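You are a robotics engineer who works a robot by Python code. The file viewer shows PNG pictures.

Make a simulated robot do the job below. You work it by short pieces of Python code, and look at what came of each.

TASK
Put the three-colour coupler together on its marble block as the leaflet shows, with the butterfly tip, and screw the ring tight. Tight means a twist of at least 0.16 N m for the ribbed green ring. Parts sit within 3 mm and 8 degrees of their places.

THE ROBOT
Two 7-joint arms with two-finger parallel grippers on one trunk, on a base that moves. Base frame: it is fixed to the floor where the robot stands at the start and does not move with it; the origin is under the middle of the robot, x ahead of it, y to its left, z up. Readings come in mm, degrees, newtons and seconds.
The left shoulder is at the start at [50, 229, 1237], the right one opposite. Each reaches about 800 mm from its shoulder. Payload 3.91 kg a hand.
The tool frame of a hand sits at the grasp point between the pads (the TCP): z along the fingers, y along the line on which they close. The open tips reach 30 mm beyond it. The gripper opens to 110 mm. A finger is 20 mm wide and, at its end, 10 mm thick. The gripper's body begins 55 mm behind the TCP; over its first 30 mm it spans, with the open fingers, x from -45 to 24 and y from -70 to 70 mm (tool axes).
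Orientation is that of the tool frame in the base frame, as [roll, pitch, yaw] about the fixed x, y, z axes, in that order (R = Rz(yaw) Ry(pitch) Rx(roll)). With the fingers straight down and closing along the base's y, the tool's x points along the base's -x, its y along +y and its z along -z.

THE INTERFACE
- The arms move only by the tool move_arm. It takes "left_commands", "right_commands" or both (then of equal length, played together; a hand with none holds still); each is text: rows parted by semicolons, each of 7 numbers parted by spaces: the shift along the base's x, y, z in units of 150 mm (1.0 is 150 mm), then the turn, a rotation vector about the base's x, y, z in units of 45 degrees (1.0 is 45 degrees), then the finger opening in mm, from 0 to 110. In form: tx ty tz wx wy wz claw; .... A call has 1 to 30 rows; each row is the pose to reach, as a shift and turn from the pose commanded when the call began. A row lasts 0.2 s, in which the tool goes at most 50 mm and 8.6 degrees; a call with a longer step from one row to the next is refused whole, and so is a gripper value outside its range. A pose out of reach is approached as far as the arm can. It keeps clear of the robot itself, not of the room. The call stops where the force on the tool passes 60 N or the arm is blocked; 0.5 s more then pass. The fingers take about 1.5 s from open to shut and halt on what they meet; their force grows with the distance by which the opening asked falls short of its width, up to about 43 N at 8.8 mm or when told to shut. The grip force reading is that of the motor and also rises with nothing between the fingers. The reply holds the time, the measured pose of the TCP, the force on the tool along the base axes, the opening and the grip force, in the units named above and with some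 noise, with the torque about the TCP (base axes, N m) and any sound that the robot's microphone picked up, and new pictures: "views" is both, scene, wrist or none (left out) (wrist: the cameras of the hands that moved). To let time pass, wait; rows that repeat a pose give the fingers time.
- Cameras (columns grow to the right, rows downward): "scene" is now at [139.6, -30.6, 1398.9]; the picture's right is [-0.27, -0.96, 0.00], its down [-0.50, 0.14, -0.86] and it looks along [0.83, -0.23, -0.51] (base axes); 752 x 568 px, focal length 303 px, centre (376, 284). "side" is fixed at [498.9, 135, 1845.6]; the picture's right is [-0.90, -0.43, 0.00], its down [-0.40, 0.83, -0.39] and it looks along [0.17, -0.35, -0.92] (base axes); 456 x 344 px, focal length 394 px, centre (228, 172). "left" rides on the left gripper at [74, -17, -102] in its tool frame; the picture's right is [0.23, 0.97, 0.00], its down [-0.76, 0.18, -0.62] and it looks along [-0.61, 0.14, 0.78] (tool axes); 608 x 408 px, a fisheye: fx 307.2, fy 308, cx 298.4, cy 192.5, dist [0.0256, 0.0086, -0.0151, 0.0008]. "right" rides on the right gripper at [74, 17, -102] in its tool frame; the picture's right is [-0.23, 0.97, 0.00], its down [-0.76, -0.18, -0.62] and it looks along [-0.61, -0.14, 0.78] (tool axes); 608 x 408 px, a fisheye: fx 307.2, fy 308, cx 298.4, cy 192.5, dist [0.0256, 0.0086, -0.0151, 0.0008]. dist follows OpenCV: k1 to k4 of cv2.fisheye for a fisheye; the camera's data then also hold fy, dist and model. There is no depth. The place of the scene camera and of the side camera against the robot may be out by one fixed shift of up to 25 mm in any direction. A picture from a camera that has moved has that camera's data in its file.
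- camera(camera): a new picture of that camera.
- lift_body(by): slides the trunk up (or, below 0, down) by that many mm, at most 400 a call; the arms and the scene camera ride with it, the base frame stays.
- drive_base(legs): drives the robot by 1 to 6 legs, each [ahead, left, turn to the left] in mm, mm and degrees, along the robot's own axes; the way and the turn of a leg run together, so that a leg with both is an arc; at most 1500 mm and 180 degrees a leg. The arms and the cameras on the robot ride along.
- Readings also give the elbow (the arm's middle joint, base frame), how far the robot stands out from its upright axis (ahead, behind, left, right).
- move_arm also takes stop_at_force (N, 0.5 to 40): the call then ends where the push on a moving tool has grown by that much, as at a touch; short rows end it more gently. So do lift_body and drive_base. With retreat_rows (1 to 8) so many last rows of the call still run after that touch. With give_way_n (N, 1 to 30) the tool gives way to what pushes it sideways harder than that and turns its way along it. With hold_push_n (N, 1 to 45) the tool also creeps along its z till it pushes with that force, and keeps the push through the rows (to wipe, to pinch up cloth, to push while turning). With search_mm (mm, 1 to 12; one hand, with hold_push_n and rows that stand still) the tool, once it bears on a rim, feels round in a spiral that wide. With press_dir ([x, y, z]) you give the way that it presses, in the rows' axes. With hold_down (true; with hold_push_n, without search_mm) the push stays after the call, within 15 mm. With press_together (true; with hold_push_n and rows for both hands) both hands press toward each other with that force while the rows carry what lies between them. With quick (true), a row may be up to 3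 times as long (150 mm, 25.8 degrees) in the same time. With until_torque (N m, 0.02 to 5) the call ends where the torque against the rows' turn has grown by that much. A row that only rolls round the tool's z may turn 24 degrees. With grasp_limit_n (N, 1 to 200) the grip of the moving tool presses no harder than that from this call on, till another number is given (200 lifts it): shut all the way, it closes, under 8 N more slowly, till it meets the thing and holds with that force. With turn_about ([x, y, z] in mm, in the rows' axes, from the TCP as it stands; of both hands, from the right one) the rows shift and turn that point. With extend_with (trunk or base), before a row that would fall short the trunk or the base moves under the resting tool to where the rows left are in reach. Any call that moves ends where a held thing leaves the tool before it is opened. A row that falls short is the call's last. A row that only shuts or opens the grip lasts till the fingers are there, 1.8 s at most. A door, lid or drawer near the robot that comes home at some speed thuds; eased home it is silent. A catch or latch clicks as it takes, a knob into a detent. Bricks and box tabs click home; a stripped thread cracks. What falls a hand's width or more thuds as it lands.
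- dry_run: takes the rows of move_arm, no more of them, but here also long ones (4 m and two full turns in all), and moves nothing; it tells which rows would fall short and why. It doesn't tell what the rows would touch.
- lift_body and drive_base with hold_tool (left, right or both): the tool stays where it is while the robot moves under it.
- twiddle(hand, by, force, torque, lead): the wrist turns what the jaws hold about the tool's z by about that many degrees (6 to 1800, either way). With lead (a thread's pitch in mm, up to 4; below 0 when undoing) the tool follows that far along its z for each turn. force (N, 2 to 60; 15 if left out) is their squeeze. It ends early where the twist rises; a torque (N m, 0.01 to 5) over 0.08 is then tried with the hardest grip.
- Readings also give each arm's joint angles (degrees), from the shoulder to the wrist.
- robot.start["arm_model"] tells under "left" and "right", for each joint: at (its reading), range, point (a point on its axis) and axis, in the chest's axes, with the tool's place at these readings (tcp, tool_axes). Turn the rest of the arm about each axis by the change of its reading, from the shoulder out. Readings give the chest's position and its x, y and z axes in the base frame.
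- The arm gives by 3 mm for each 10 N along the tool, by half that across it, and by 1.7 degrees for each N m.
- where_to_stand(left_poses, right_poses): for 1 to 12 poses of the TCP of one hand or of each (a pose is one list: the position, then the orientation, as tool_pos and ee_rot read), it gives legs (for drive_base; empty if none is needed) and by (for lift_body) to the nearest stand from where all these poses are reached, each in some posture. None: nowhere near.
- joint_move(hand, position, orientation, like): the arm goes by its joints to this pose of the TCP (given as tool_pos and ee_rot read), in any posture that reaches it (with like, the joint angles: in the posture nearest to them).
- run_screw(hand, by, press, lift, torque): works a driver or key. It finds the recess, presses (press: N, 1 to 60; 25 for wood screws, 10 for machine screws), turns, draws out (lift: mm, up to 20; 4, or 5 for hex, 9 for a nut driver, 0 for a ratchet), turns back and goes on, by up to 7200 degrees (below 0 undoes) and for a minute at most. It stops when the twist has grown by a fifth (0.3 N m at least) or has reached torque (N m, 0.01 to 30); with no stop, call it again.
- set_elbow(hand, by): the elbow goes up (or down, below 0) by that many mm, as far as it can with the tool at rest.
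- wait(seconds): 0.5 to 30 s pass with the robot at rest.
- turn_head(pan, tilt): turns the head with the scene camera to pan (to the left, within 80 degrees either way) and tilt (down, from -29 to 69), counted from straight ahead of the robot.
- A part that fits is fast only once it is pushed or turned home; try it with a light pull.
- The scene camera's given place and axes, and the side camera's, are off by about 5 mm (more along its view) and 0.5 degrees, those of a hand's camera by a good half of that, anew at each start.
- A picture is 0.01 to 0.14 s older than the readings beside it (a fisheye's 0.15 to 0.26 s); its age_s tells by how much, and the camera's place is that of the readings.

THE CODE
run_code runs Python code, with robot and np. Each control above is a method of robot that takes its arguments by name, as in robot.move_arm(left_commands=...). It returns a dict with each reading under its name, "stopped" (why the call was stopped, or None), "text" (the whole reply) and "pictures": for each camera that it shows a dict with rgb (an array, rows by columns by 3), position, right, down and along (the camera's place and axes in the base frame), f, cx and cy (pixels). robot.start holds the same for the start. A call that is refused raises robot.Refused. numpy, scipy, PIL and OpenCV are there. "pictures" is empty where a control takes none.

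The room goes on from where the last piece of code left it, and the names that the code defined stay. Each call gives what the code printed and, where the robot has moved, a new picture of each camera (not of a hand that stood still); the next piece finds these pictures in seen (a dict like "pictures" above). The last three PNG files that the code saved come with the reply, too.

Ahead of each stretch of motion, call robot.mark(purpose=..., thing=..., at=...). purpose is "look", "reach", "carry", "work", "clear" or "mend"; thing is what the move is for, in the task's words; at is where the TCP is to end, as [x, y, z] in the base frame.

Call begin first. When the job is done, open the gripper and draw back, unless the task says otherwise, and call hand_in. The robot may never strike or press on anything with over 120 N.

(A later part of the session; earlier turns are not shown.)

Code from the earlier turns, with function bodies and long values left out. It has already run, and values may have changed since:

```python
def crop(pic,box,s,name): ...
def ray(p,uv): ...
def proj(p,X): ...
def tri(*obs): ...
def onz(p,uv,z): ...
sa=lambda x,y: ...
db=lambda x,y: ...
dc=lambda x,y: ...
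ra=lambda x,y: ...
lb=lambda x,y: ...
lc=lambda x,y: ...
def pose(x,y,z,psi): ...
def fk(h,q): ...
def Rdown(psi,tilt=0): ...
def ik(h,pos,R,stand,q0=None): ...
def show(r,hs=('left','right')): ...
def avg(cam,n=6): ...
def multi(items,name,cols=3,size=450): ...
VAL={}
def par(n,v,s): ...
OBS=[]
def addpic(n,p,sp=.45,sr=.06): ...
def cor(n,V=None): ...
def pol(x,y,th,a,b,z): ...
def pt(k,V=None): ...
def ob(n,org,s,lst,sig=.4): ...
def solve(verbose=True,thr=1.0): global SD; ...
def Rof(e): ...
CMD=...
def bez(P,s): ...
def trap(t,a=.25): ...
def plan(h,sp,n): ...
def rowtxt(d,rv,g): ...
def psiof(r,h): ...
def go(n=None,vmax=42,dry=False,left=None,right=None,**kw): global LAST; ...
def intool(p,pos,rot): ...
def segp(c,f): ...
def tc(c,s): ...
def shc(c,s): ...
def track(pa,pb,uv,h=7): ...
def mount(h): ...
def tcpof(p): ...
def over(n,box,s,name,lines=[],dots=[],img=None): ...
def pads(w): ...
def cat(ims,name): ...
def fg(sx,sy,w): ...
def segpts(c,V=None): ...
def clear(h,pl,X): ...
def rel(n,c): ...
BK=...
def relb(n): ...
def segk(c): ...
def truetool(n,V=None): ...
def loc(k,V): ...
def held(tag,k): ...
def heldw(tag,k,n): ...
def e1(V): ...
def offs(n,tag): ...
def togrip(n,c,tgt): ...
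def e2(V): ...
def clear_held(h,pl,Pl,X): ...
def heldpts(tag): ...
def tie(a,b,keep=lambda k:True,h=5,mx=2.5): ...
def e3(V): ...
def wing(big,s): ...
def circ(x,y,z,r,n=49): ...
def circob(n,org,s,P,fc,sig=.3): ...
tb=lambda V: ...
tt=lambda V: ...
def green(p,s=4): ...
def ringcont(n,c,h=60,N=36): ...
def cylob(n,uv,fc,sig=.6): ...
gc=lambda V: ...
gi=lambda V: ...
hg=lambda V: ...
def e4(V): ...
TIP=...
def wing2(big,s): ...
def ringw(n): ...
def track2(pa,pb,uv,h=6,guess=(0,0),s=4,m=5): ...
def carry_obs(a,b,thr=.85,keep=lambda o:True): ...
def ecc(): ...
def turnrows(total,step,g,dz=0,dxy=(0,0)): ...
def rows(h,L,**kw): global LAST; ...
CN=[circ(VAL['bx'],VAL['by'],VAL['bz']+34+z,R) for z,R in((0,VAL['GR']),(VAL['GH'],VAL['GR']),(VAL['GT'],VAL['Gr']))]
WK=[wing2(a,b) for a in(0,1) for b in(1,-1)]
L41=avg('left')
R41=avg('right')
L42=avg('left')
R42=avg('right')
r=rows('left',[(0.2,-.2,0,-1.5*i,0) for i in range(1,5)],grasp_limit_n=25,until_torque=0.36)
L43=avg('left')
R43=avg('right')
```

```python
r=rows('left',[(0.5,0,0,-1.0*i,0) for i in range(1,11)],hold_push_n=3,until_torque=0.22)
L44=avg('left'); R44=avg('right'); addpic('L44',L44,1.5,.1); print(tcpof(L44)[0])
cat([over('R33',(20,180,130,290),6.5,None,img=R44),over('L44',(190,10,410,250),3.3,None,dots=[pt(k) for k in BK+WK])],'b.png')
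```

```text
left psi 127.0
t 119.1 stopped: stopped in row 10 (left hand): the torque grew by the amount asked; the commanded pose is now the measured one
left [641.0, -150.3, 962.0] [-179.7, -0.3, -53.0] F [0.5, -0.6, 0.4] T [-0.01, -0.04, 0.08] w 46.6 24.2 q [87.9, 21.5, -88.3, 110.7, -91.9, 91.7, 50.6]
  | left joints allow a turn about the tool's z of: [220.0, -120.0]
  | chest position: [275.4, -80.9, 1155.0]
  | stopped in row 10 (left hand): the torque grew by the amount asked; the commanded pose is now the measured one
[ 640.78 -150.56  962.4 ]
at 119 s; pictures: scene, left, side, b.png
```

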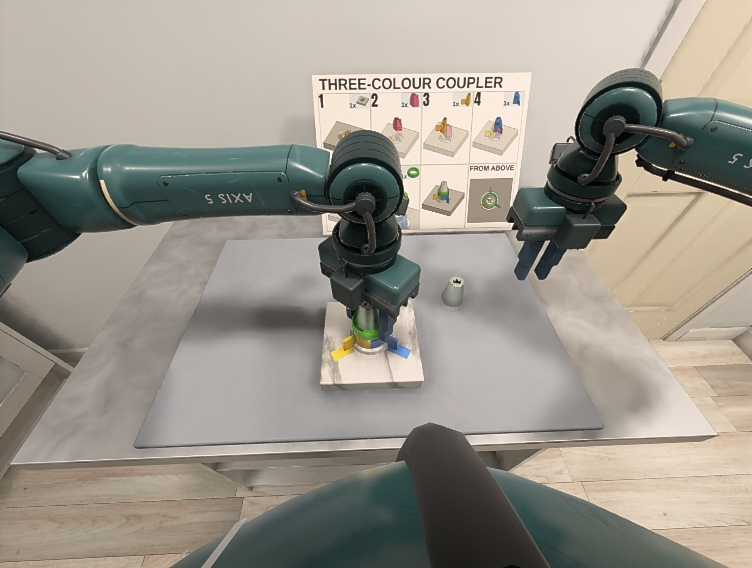

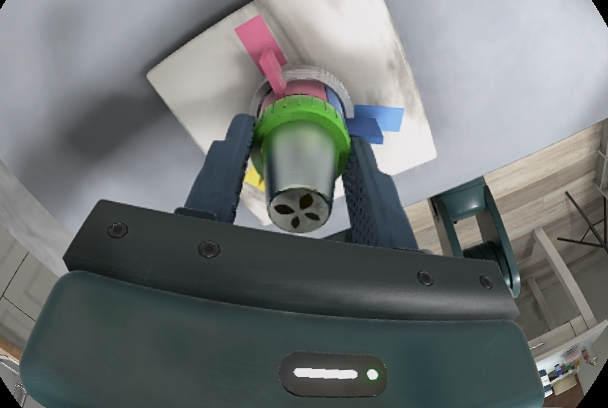

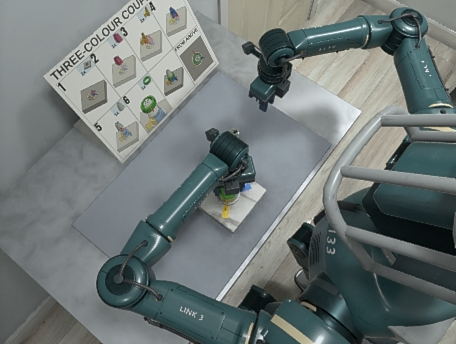

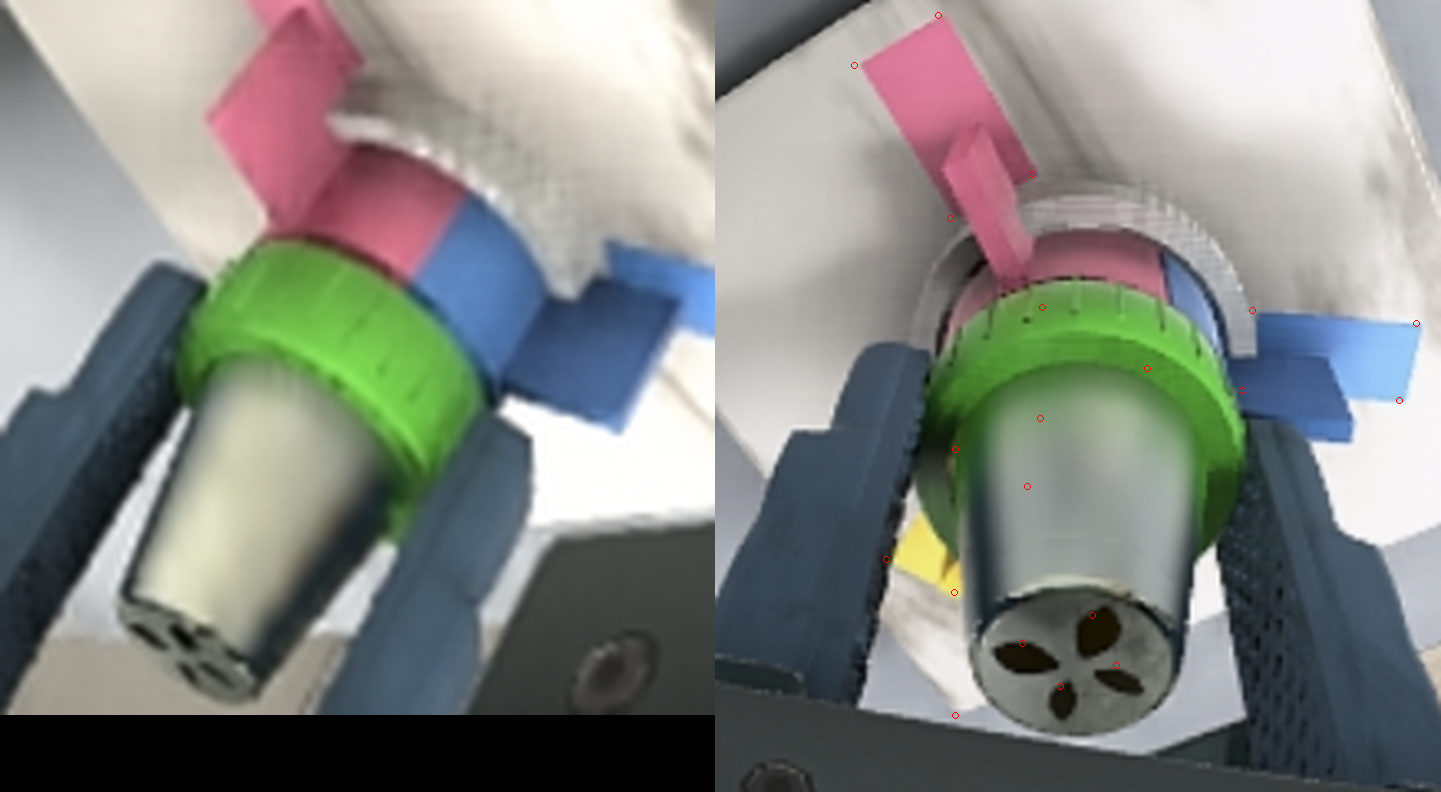

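```python
r=rows('left',[(0,0,-.8,-.7,0),(0,0,-1.2,-1.4,0),(0,0,-1.2,-1.4,0)])
r=robot.wait(seconds=0.5); show(r,['left'])
```

```text
left psi 126.0
t 120.0 stopped: None
left [641.0, -150.2, 961.9] [-179.7, -0.2, -54.0] F [-0.4, -0.4, 4.1] T [0.06, 0.01, 0.21] w 46.6 25.1 q [87.8, 21.5, -88.3, 110.7, -91.9, 91.7, 49.7]
  | left joints allow a turn about the tool's z of: [220.0, -120.0]
  | chest position: [275.3, -80.9, 1155.1]
t 120.5 stopped: None
left [641.0, -150.2, 961.9] [-179.7, -0.2, -54.0] F [-0.8, 0.3, 2.1] T [0.03, -0.02, 0.21] w 46.6 24.2 q [87.8, 21.5, -88.3, 110.7, -91.9, 91.7, 49.6]
  | left_mean force: [-0.1, 0.31, 2.57]
  | right_mean force: [0.21, -0.36, -0.39]
  | chest position: [275.3, -80.9, 1155.1]
at 121 s; pictures: scene, side
```

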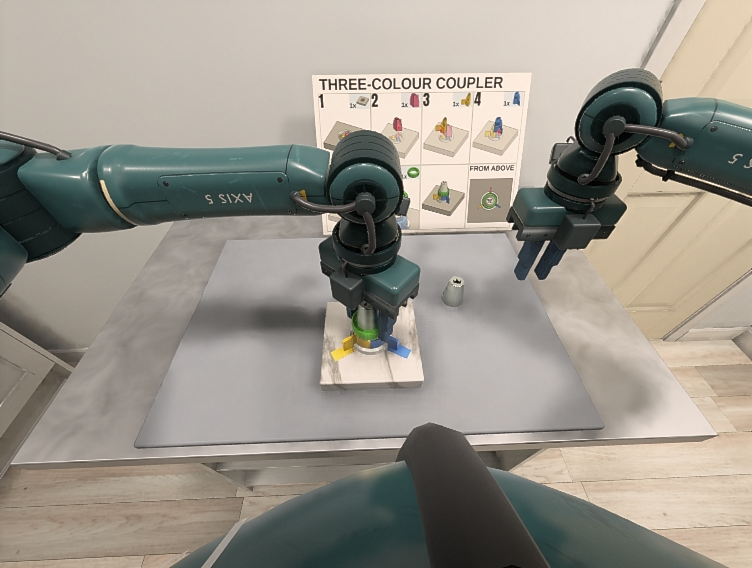

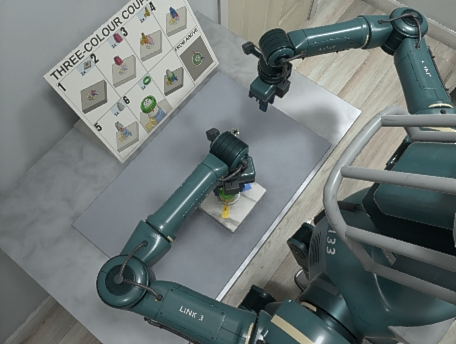

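```python
L45=avg('left'); R45=avg('right'); S45=avg('scene'); addpic('L45',L45,1.2,.1); addpic('R45',R45,1.2,.1)
over('L45',(200,5,430,245),5.5,'a.png',dots=[pt(k) for k in BK])
over('R33',(10,160,160,310),8,'b.png',dots=[pt(k) for k in BK+WK],img=R45)
```

```text
at 121 s; pictures: a.png, b.png
```

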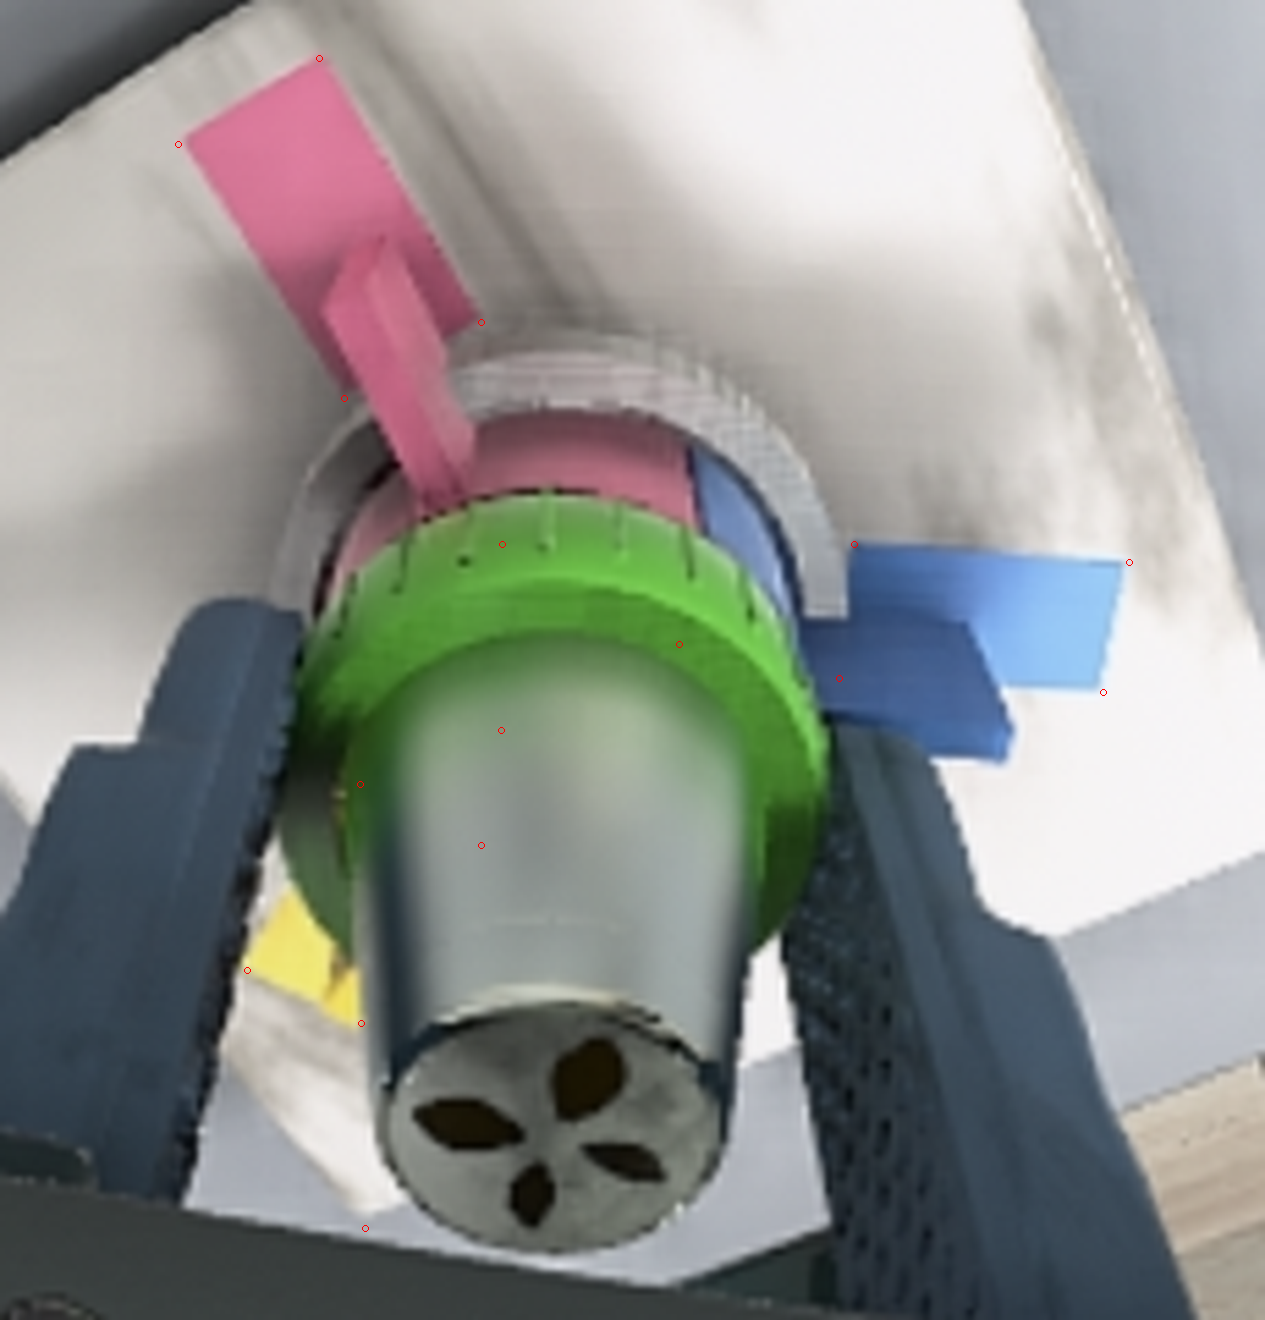

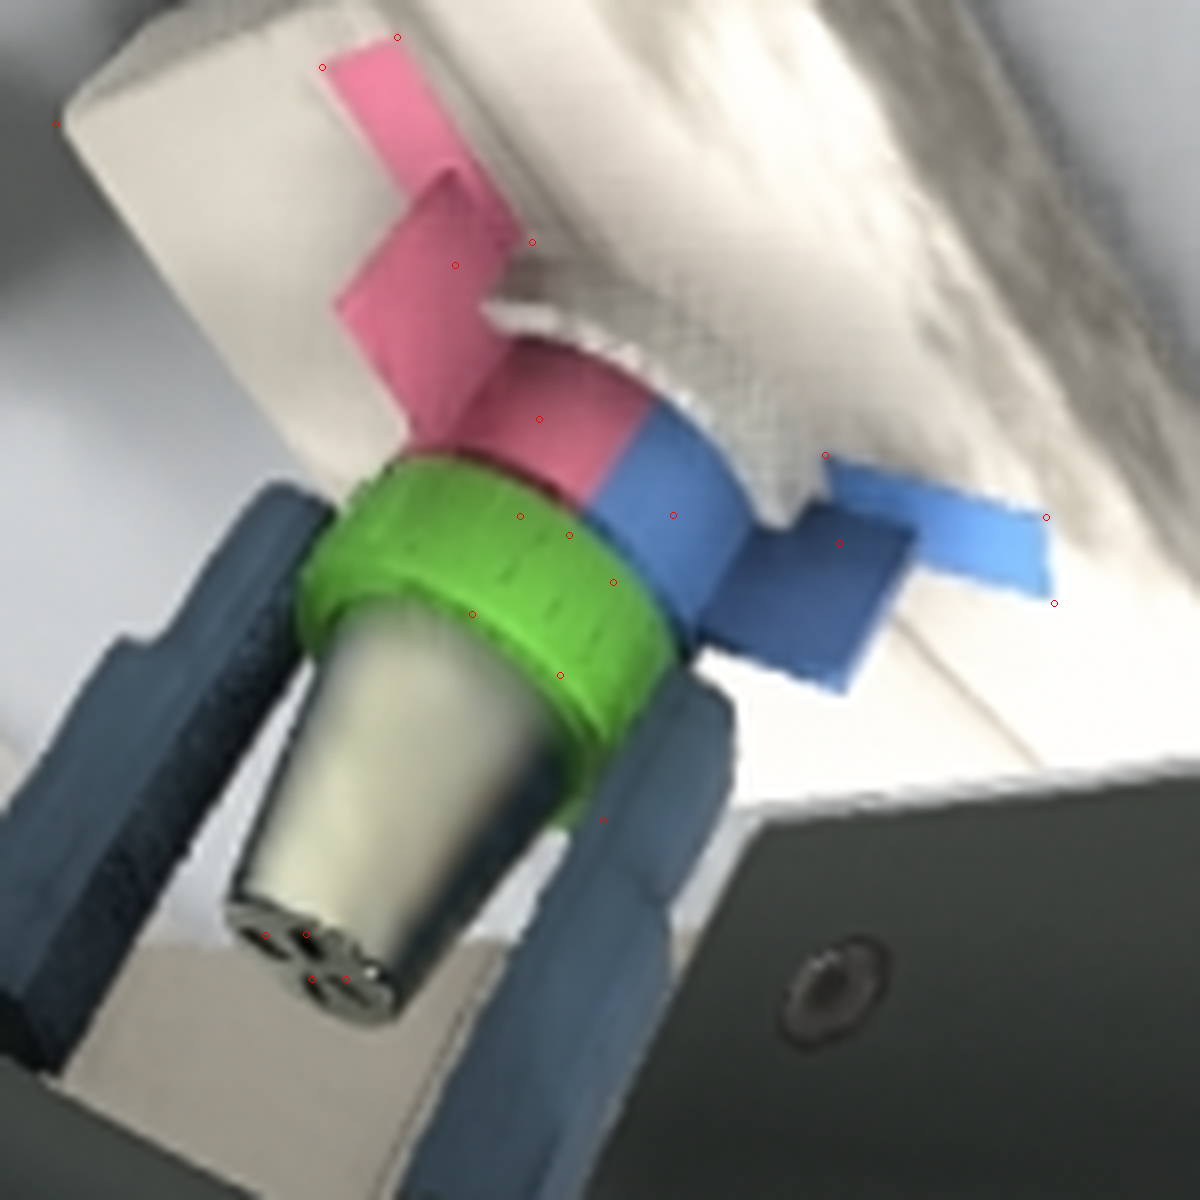

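```python
robot.mark(purpose='clear',thing='ribbed green ring',at=[660,40,1070])
r=rows('left',[(0,0,.8,.4,0),(0,0,.8,.4,70)],grasp_limit_n=25)
c0=CMD['left']['p']
A=dict(left=dict(to=[660,40,1070],via=[c0+[0,0,90],c0+[0,0,115]]))
RING=np.concatenate([circ(VAL['bx'],VAL['by'],z,24) for z in(928,936,944)])
pl=go(n=12,dry=True,**A); c=clear('left',pl,np.r_[TIP,RING]); print(c)
if r['left_grip_width']>66 and c.min()>8: r=go(n=12,**A)
R46=avg('right'); S46=avg('scene'); D46=avg('side'); L46=avg('left'); addpic('S46',S46); addpic('R46',R46,1.2,.1)
over('S46',(315,280,430,395),11,'a.png',dots=[pt(k) for k in BK+WK])
over('R33',(10,160,160,310),8,'b.png',dots=[pt(k) for k in BK+WK],img=R46)
```

```text
left psi 126.0
t 121.2 stopped: None
left [641.6, -148.4, 961.4] [-179.7, -0.2, -54.0] F [-0.5, -0.5, -0.9] T [-0.02, 0.02, -0.01] w 70.3 0.1 q [87.8, 21.4, -88.4, 110.7, -92.0, 91.6, 49.7]
  | left joints allow a turn about the tool's z of: [220.0, -120.0]
  | chest position: [275.4, -80.9, 1155.0]
12 rows every row is in reach
[  9.65  10.29  19.09  22.01  39.67  55.69  74.41  98.95 122.34 140.   150.87 154.53]
left cmd [ 660.   40. 1070.] 126.0 err [ 1.  -1.2  0.1] 0.0
t 123.9 stopped: None
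left [661.0, 38.8, 1070.1] [-179.7, -0.3, -54.0] F [-0.5, -0.4, -0.7] T [0.01, 0.02, -0.02] w 70.3 0.2 q [98.9, 57.9, -77.6, 126.7, -74.3, 102.9, 31.5]
  | left joints allow a turn about the tool's z of: [200.0, -140.0]
  | chest position: [275.4, -80.8, 1155.3]
at 124 s; pictures: scene, left, side, a.png, b.png
```

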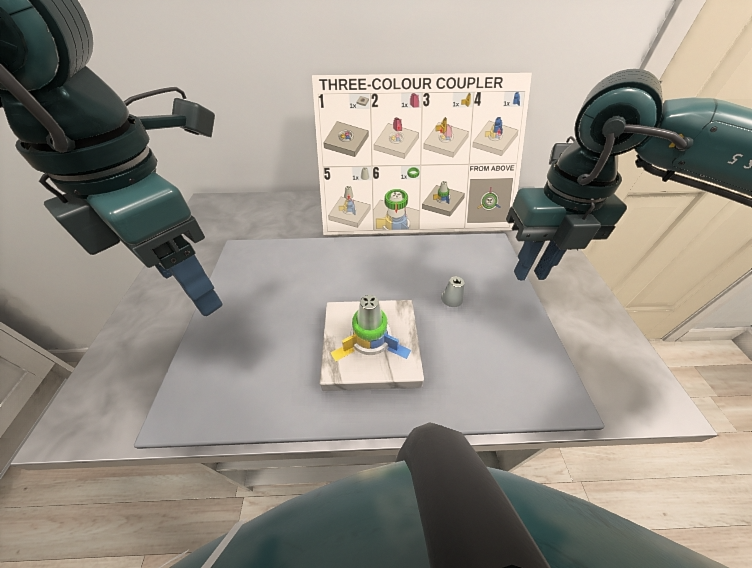

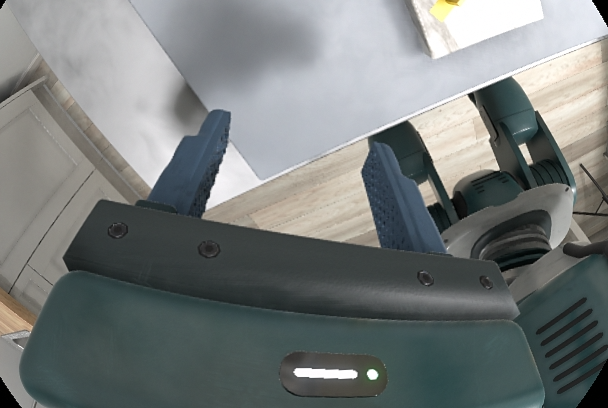

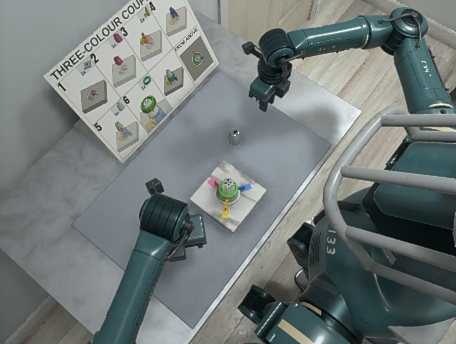

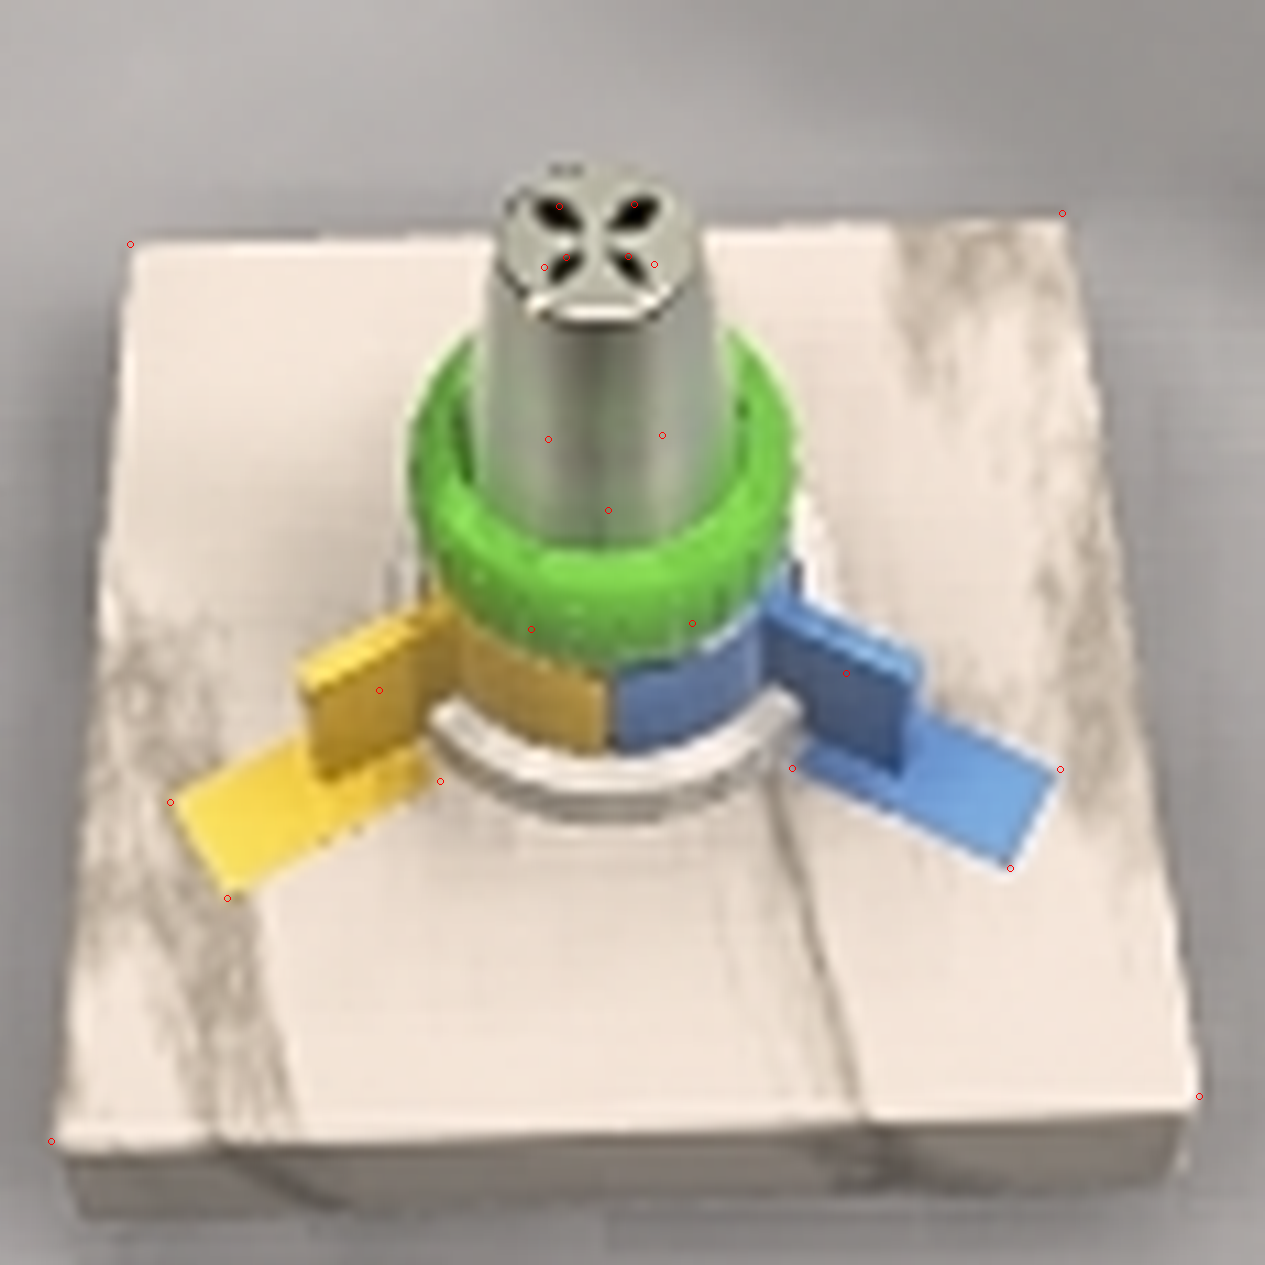

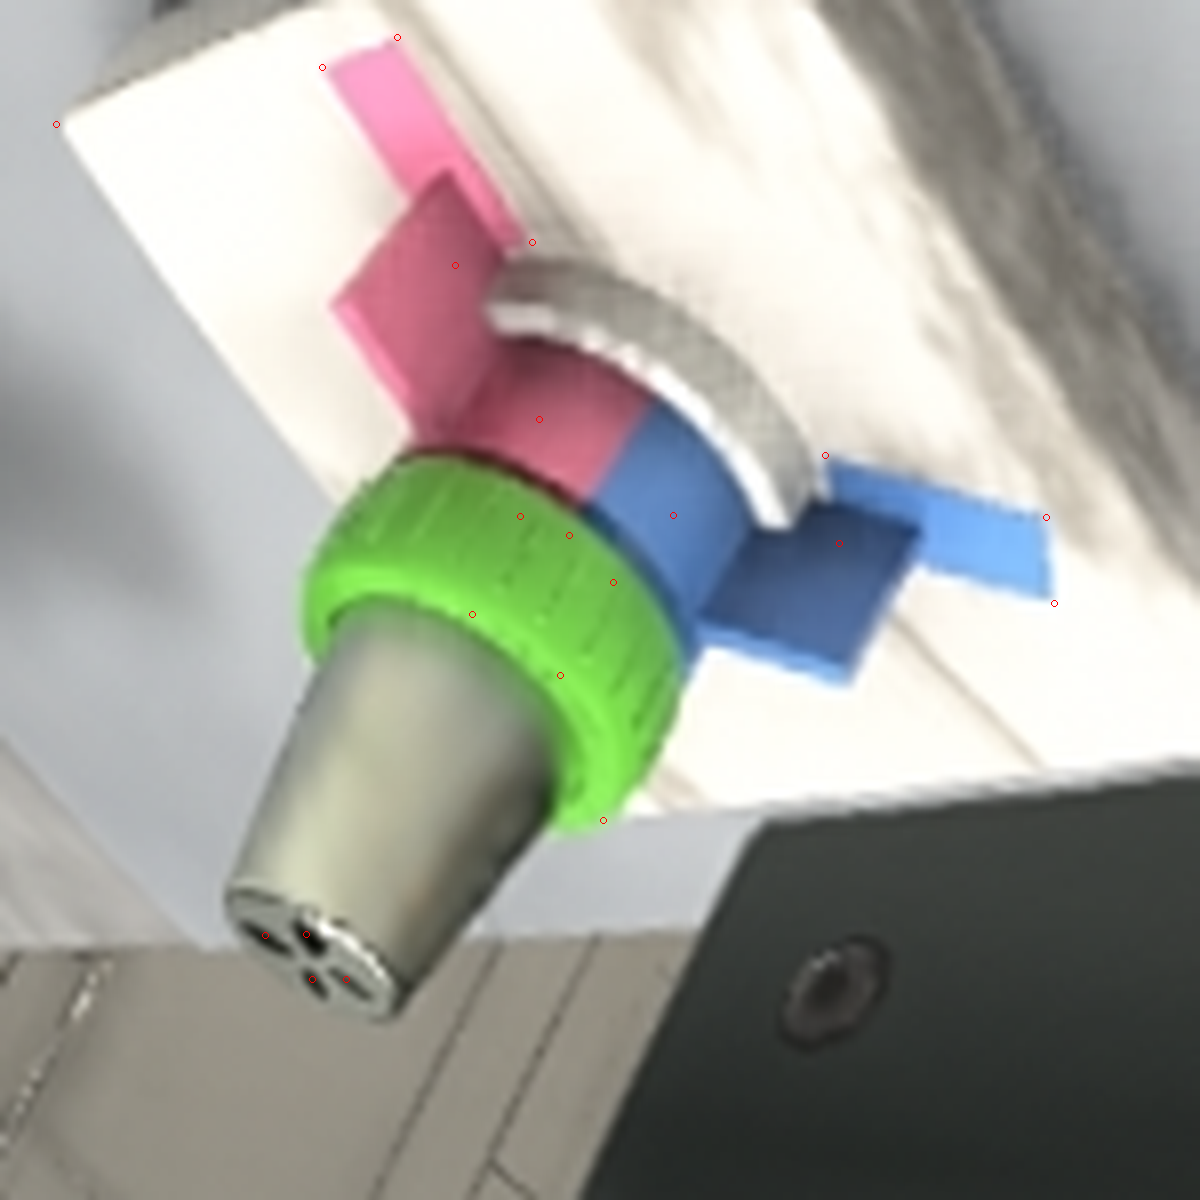

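Request:
hand_in()

```text
Handed in.
```

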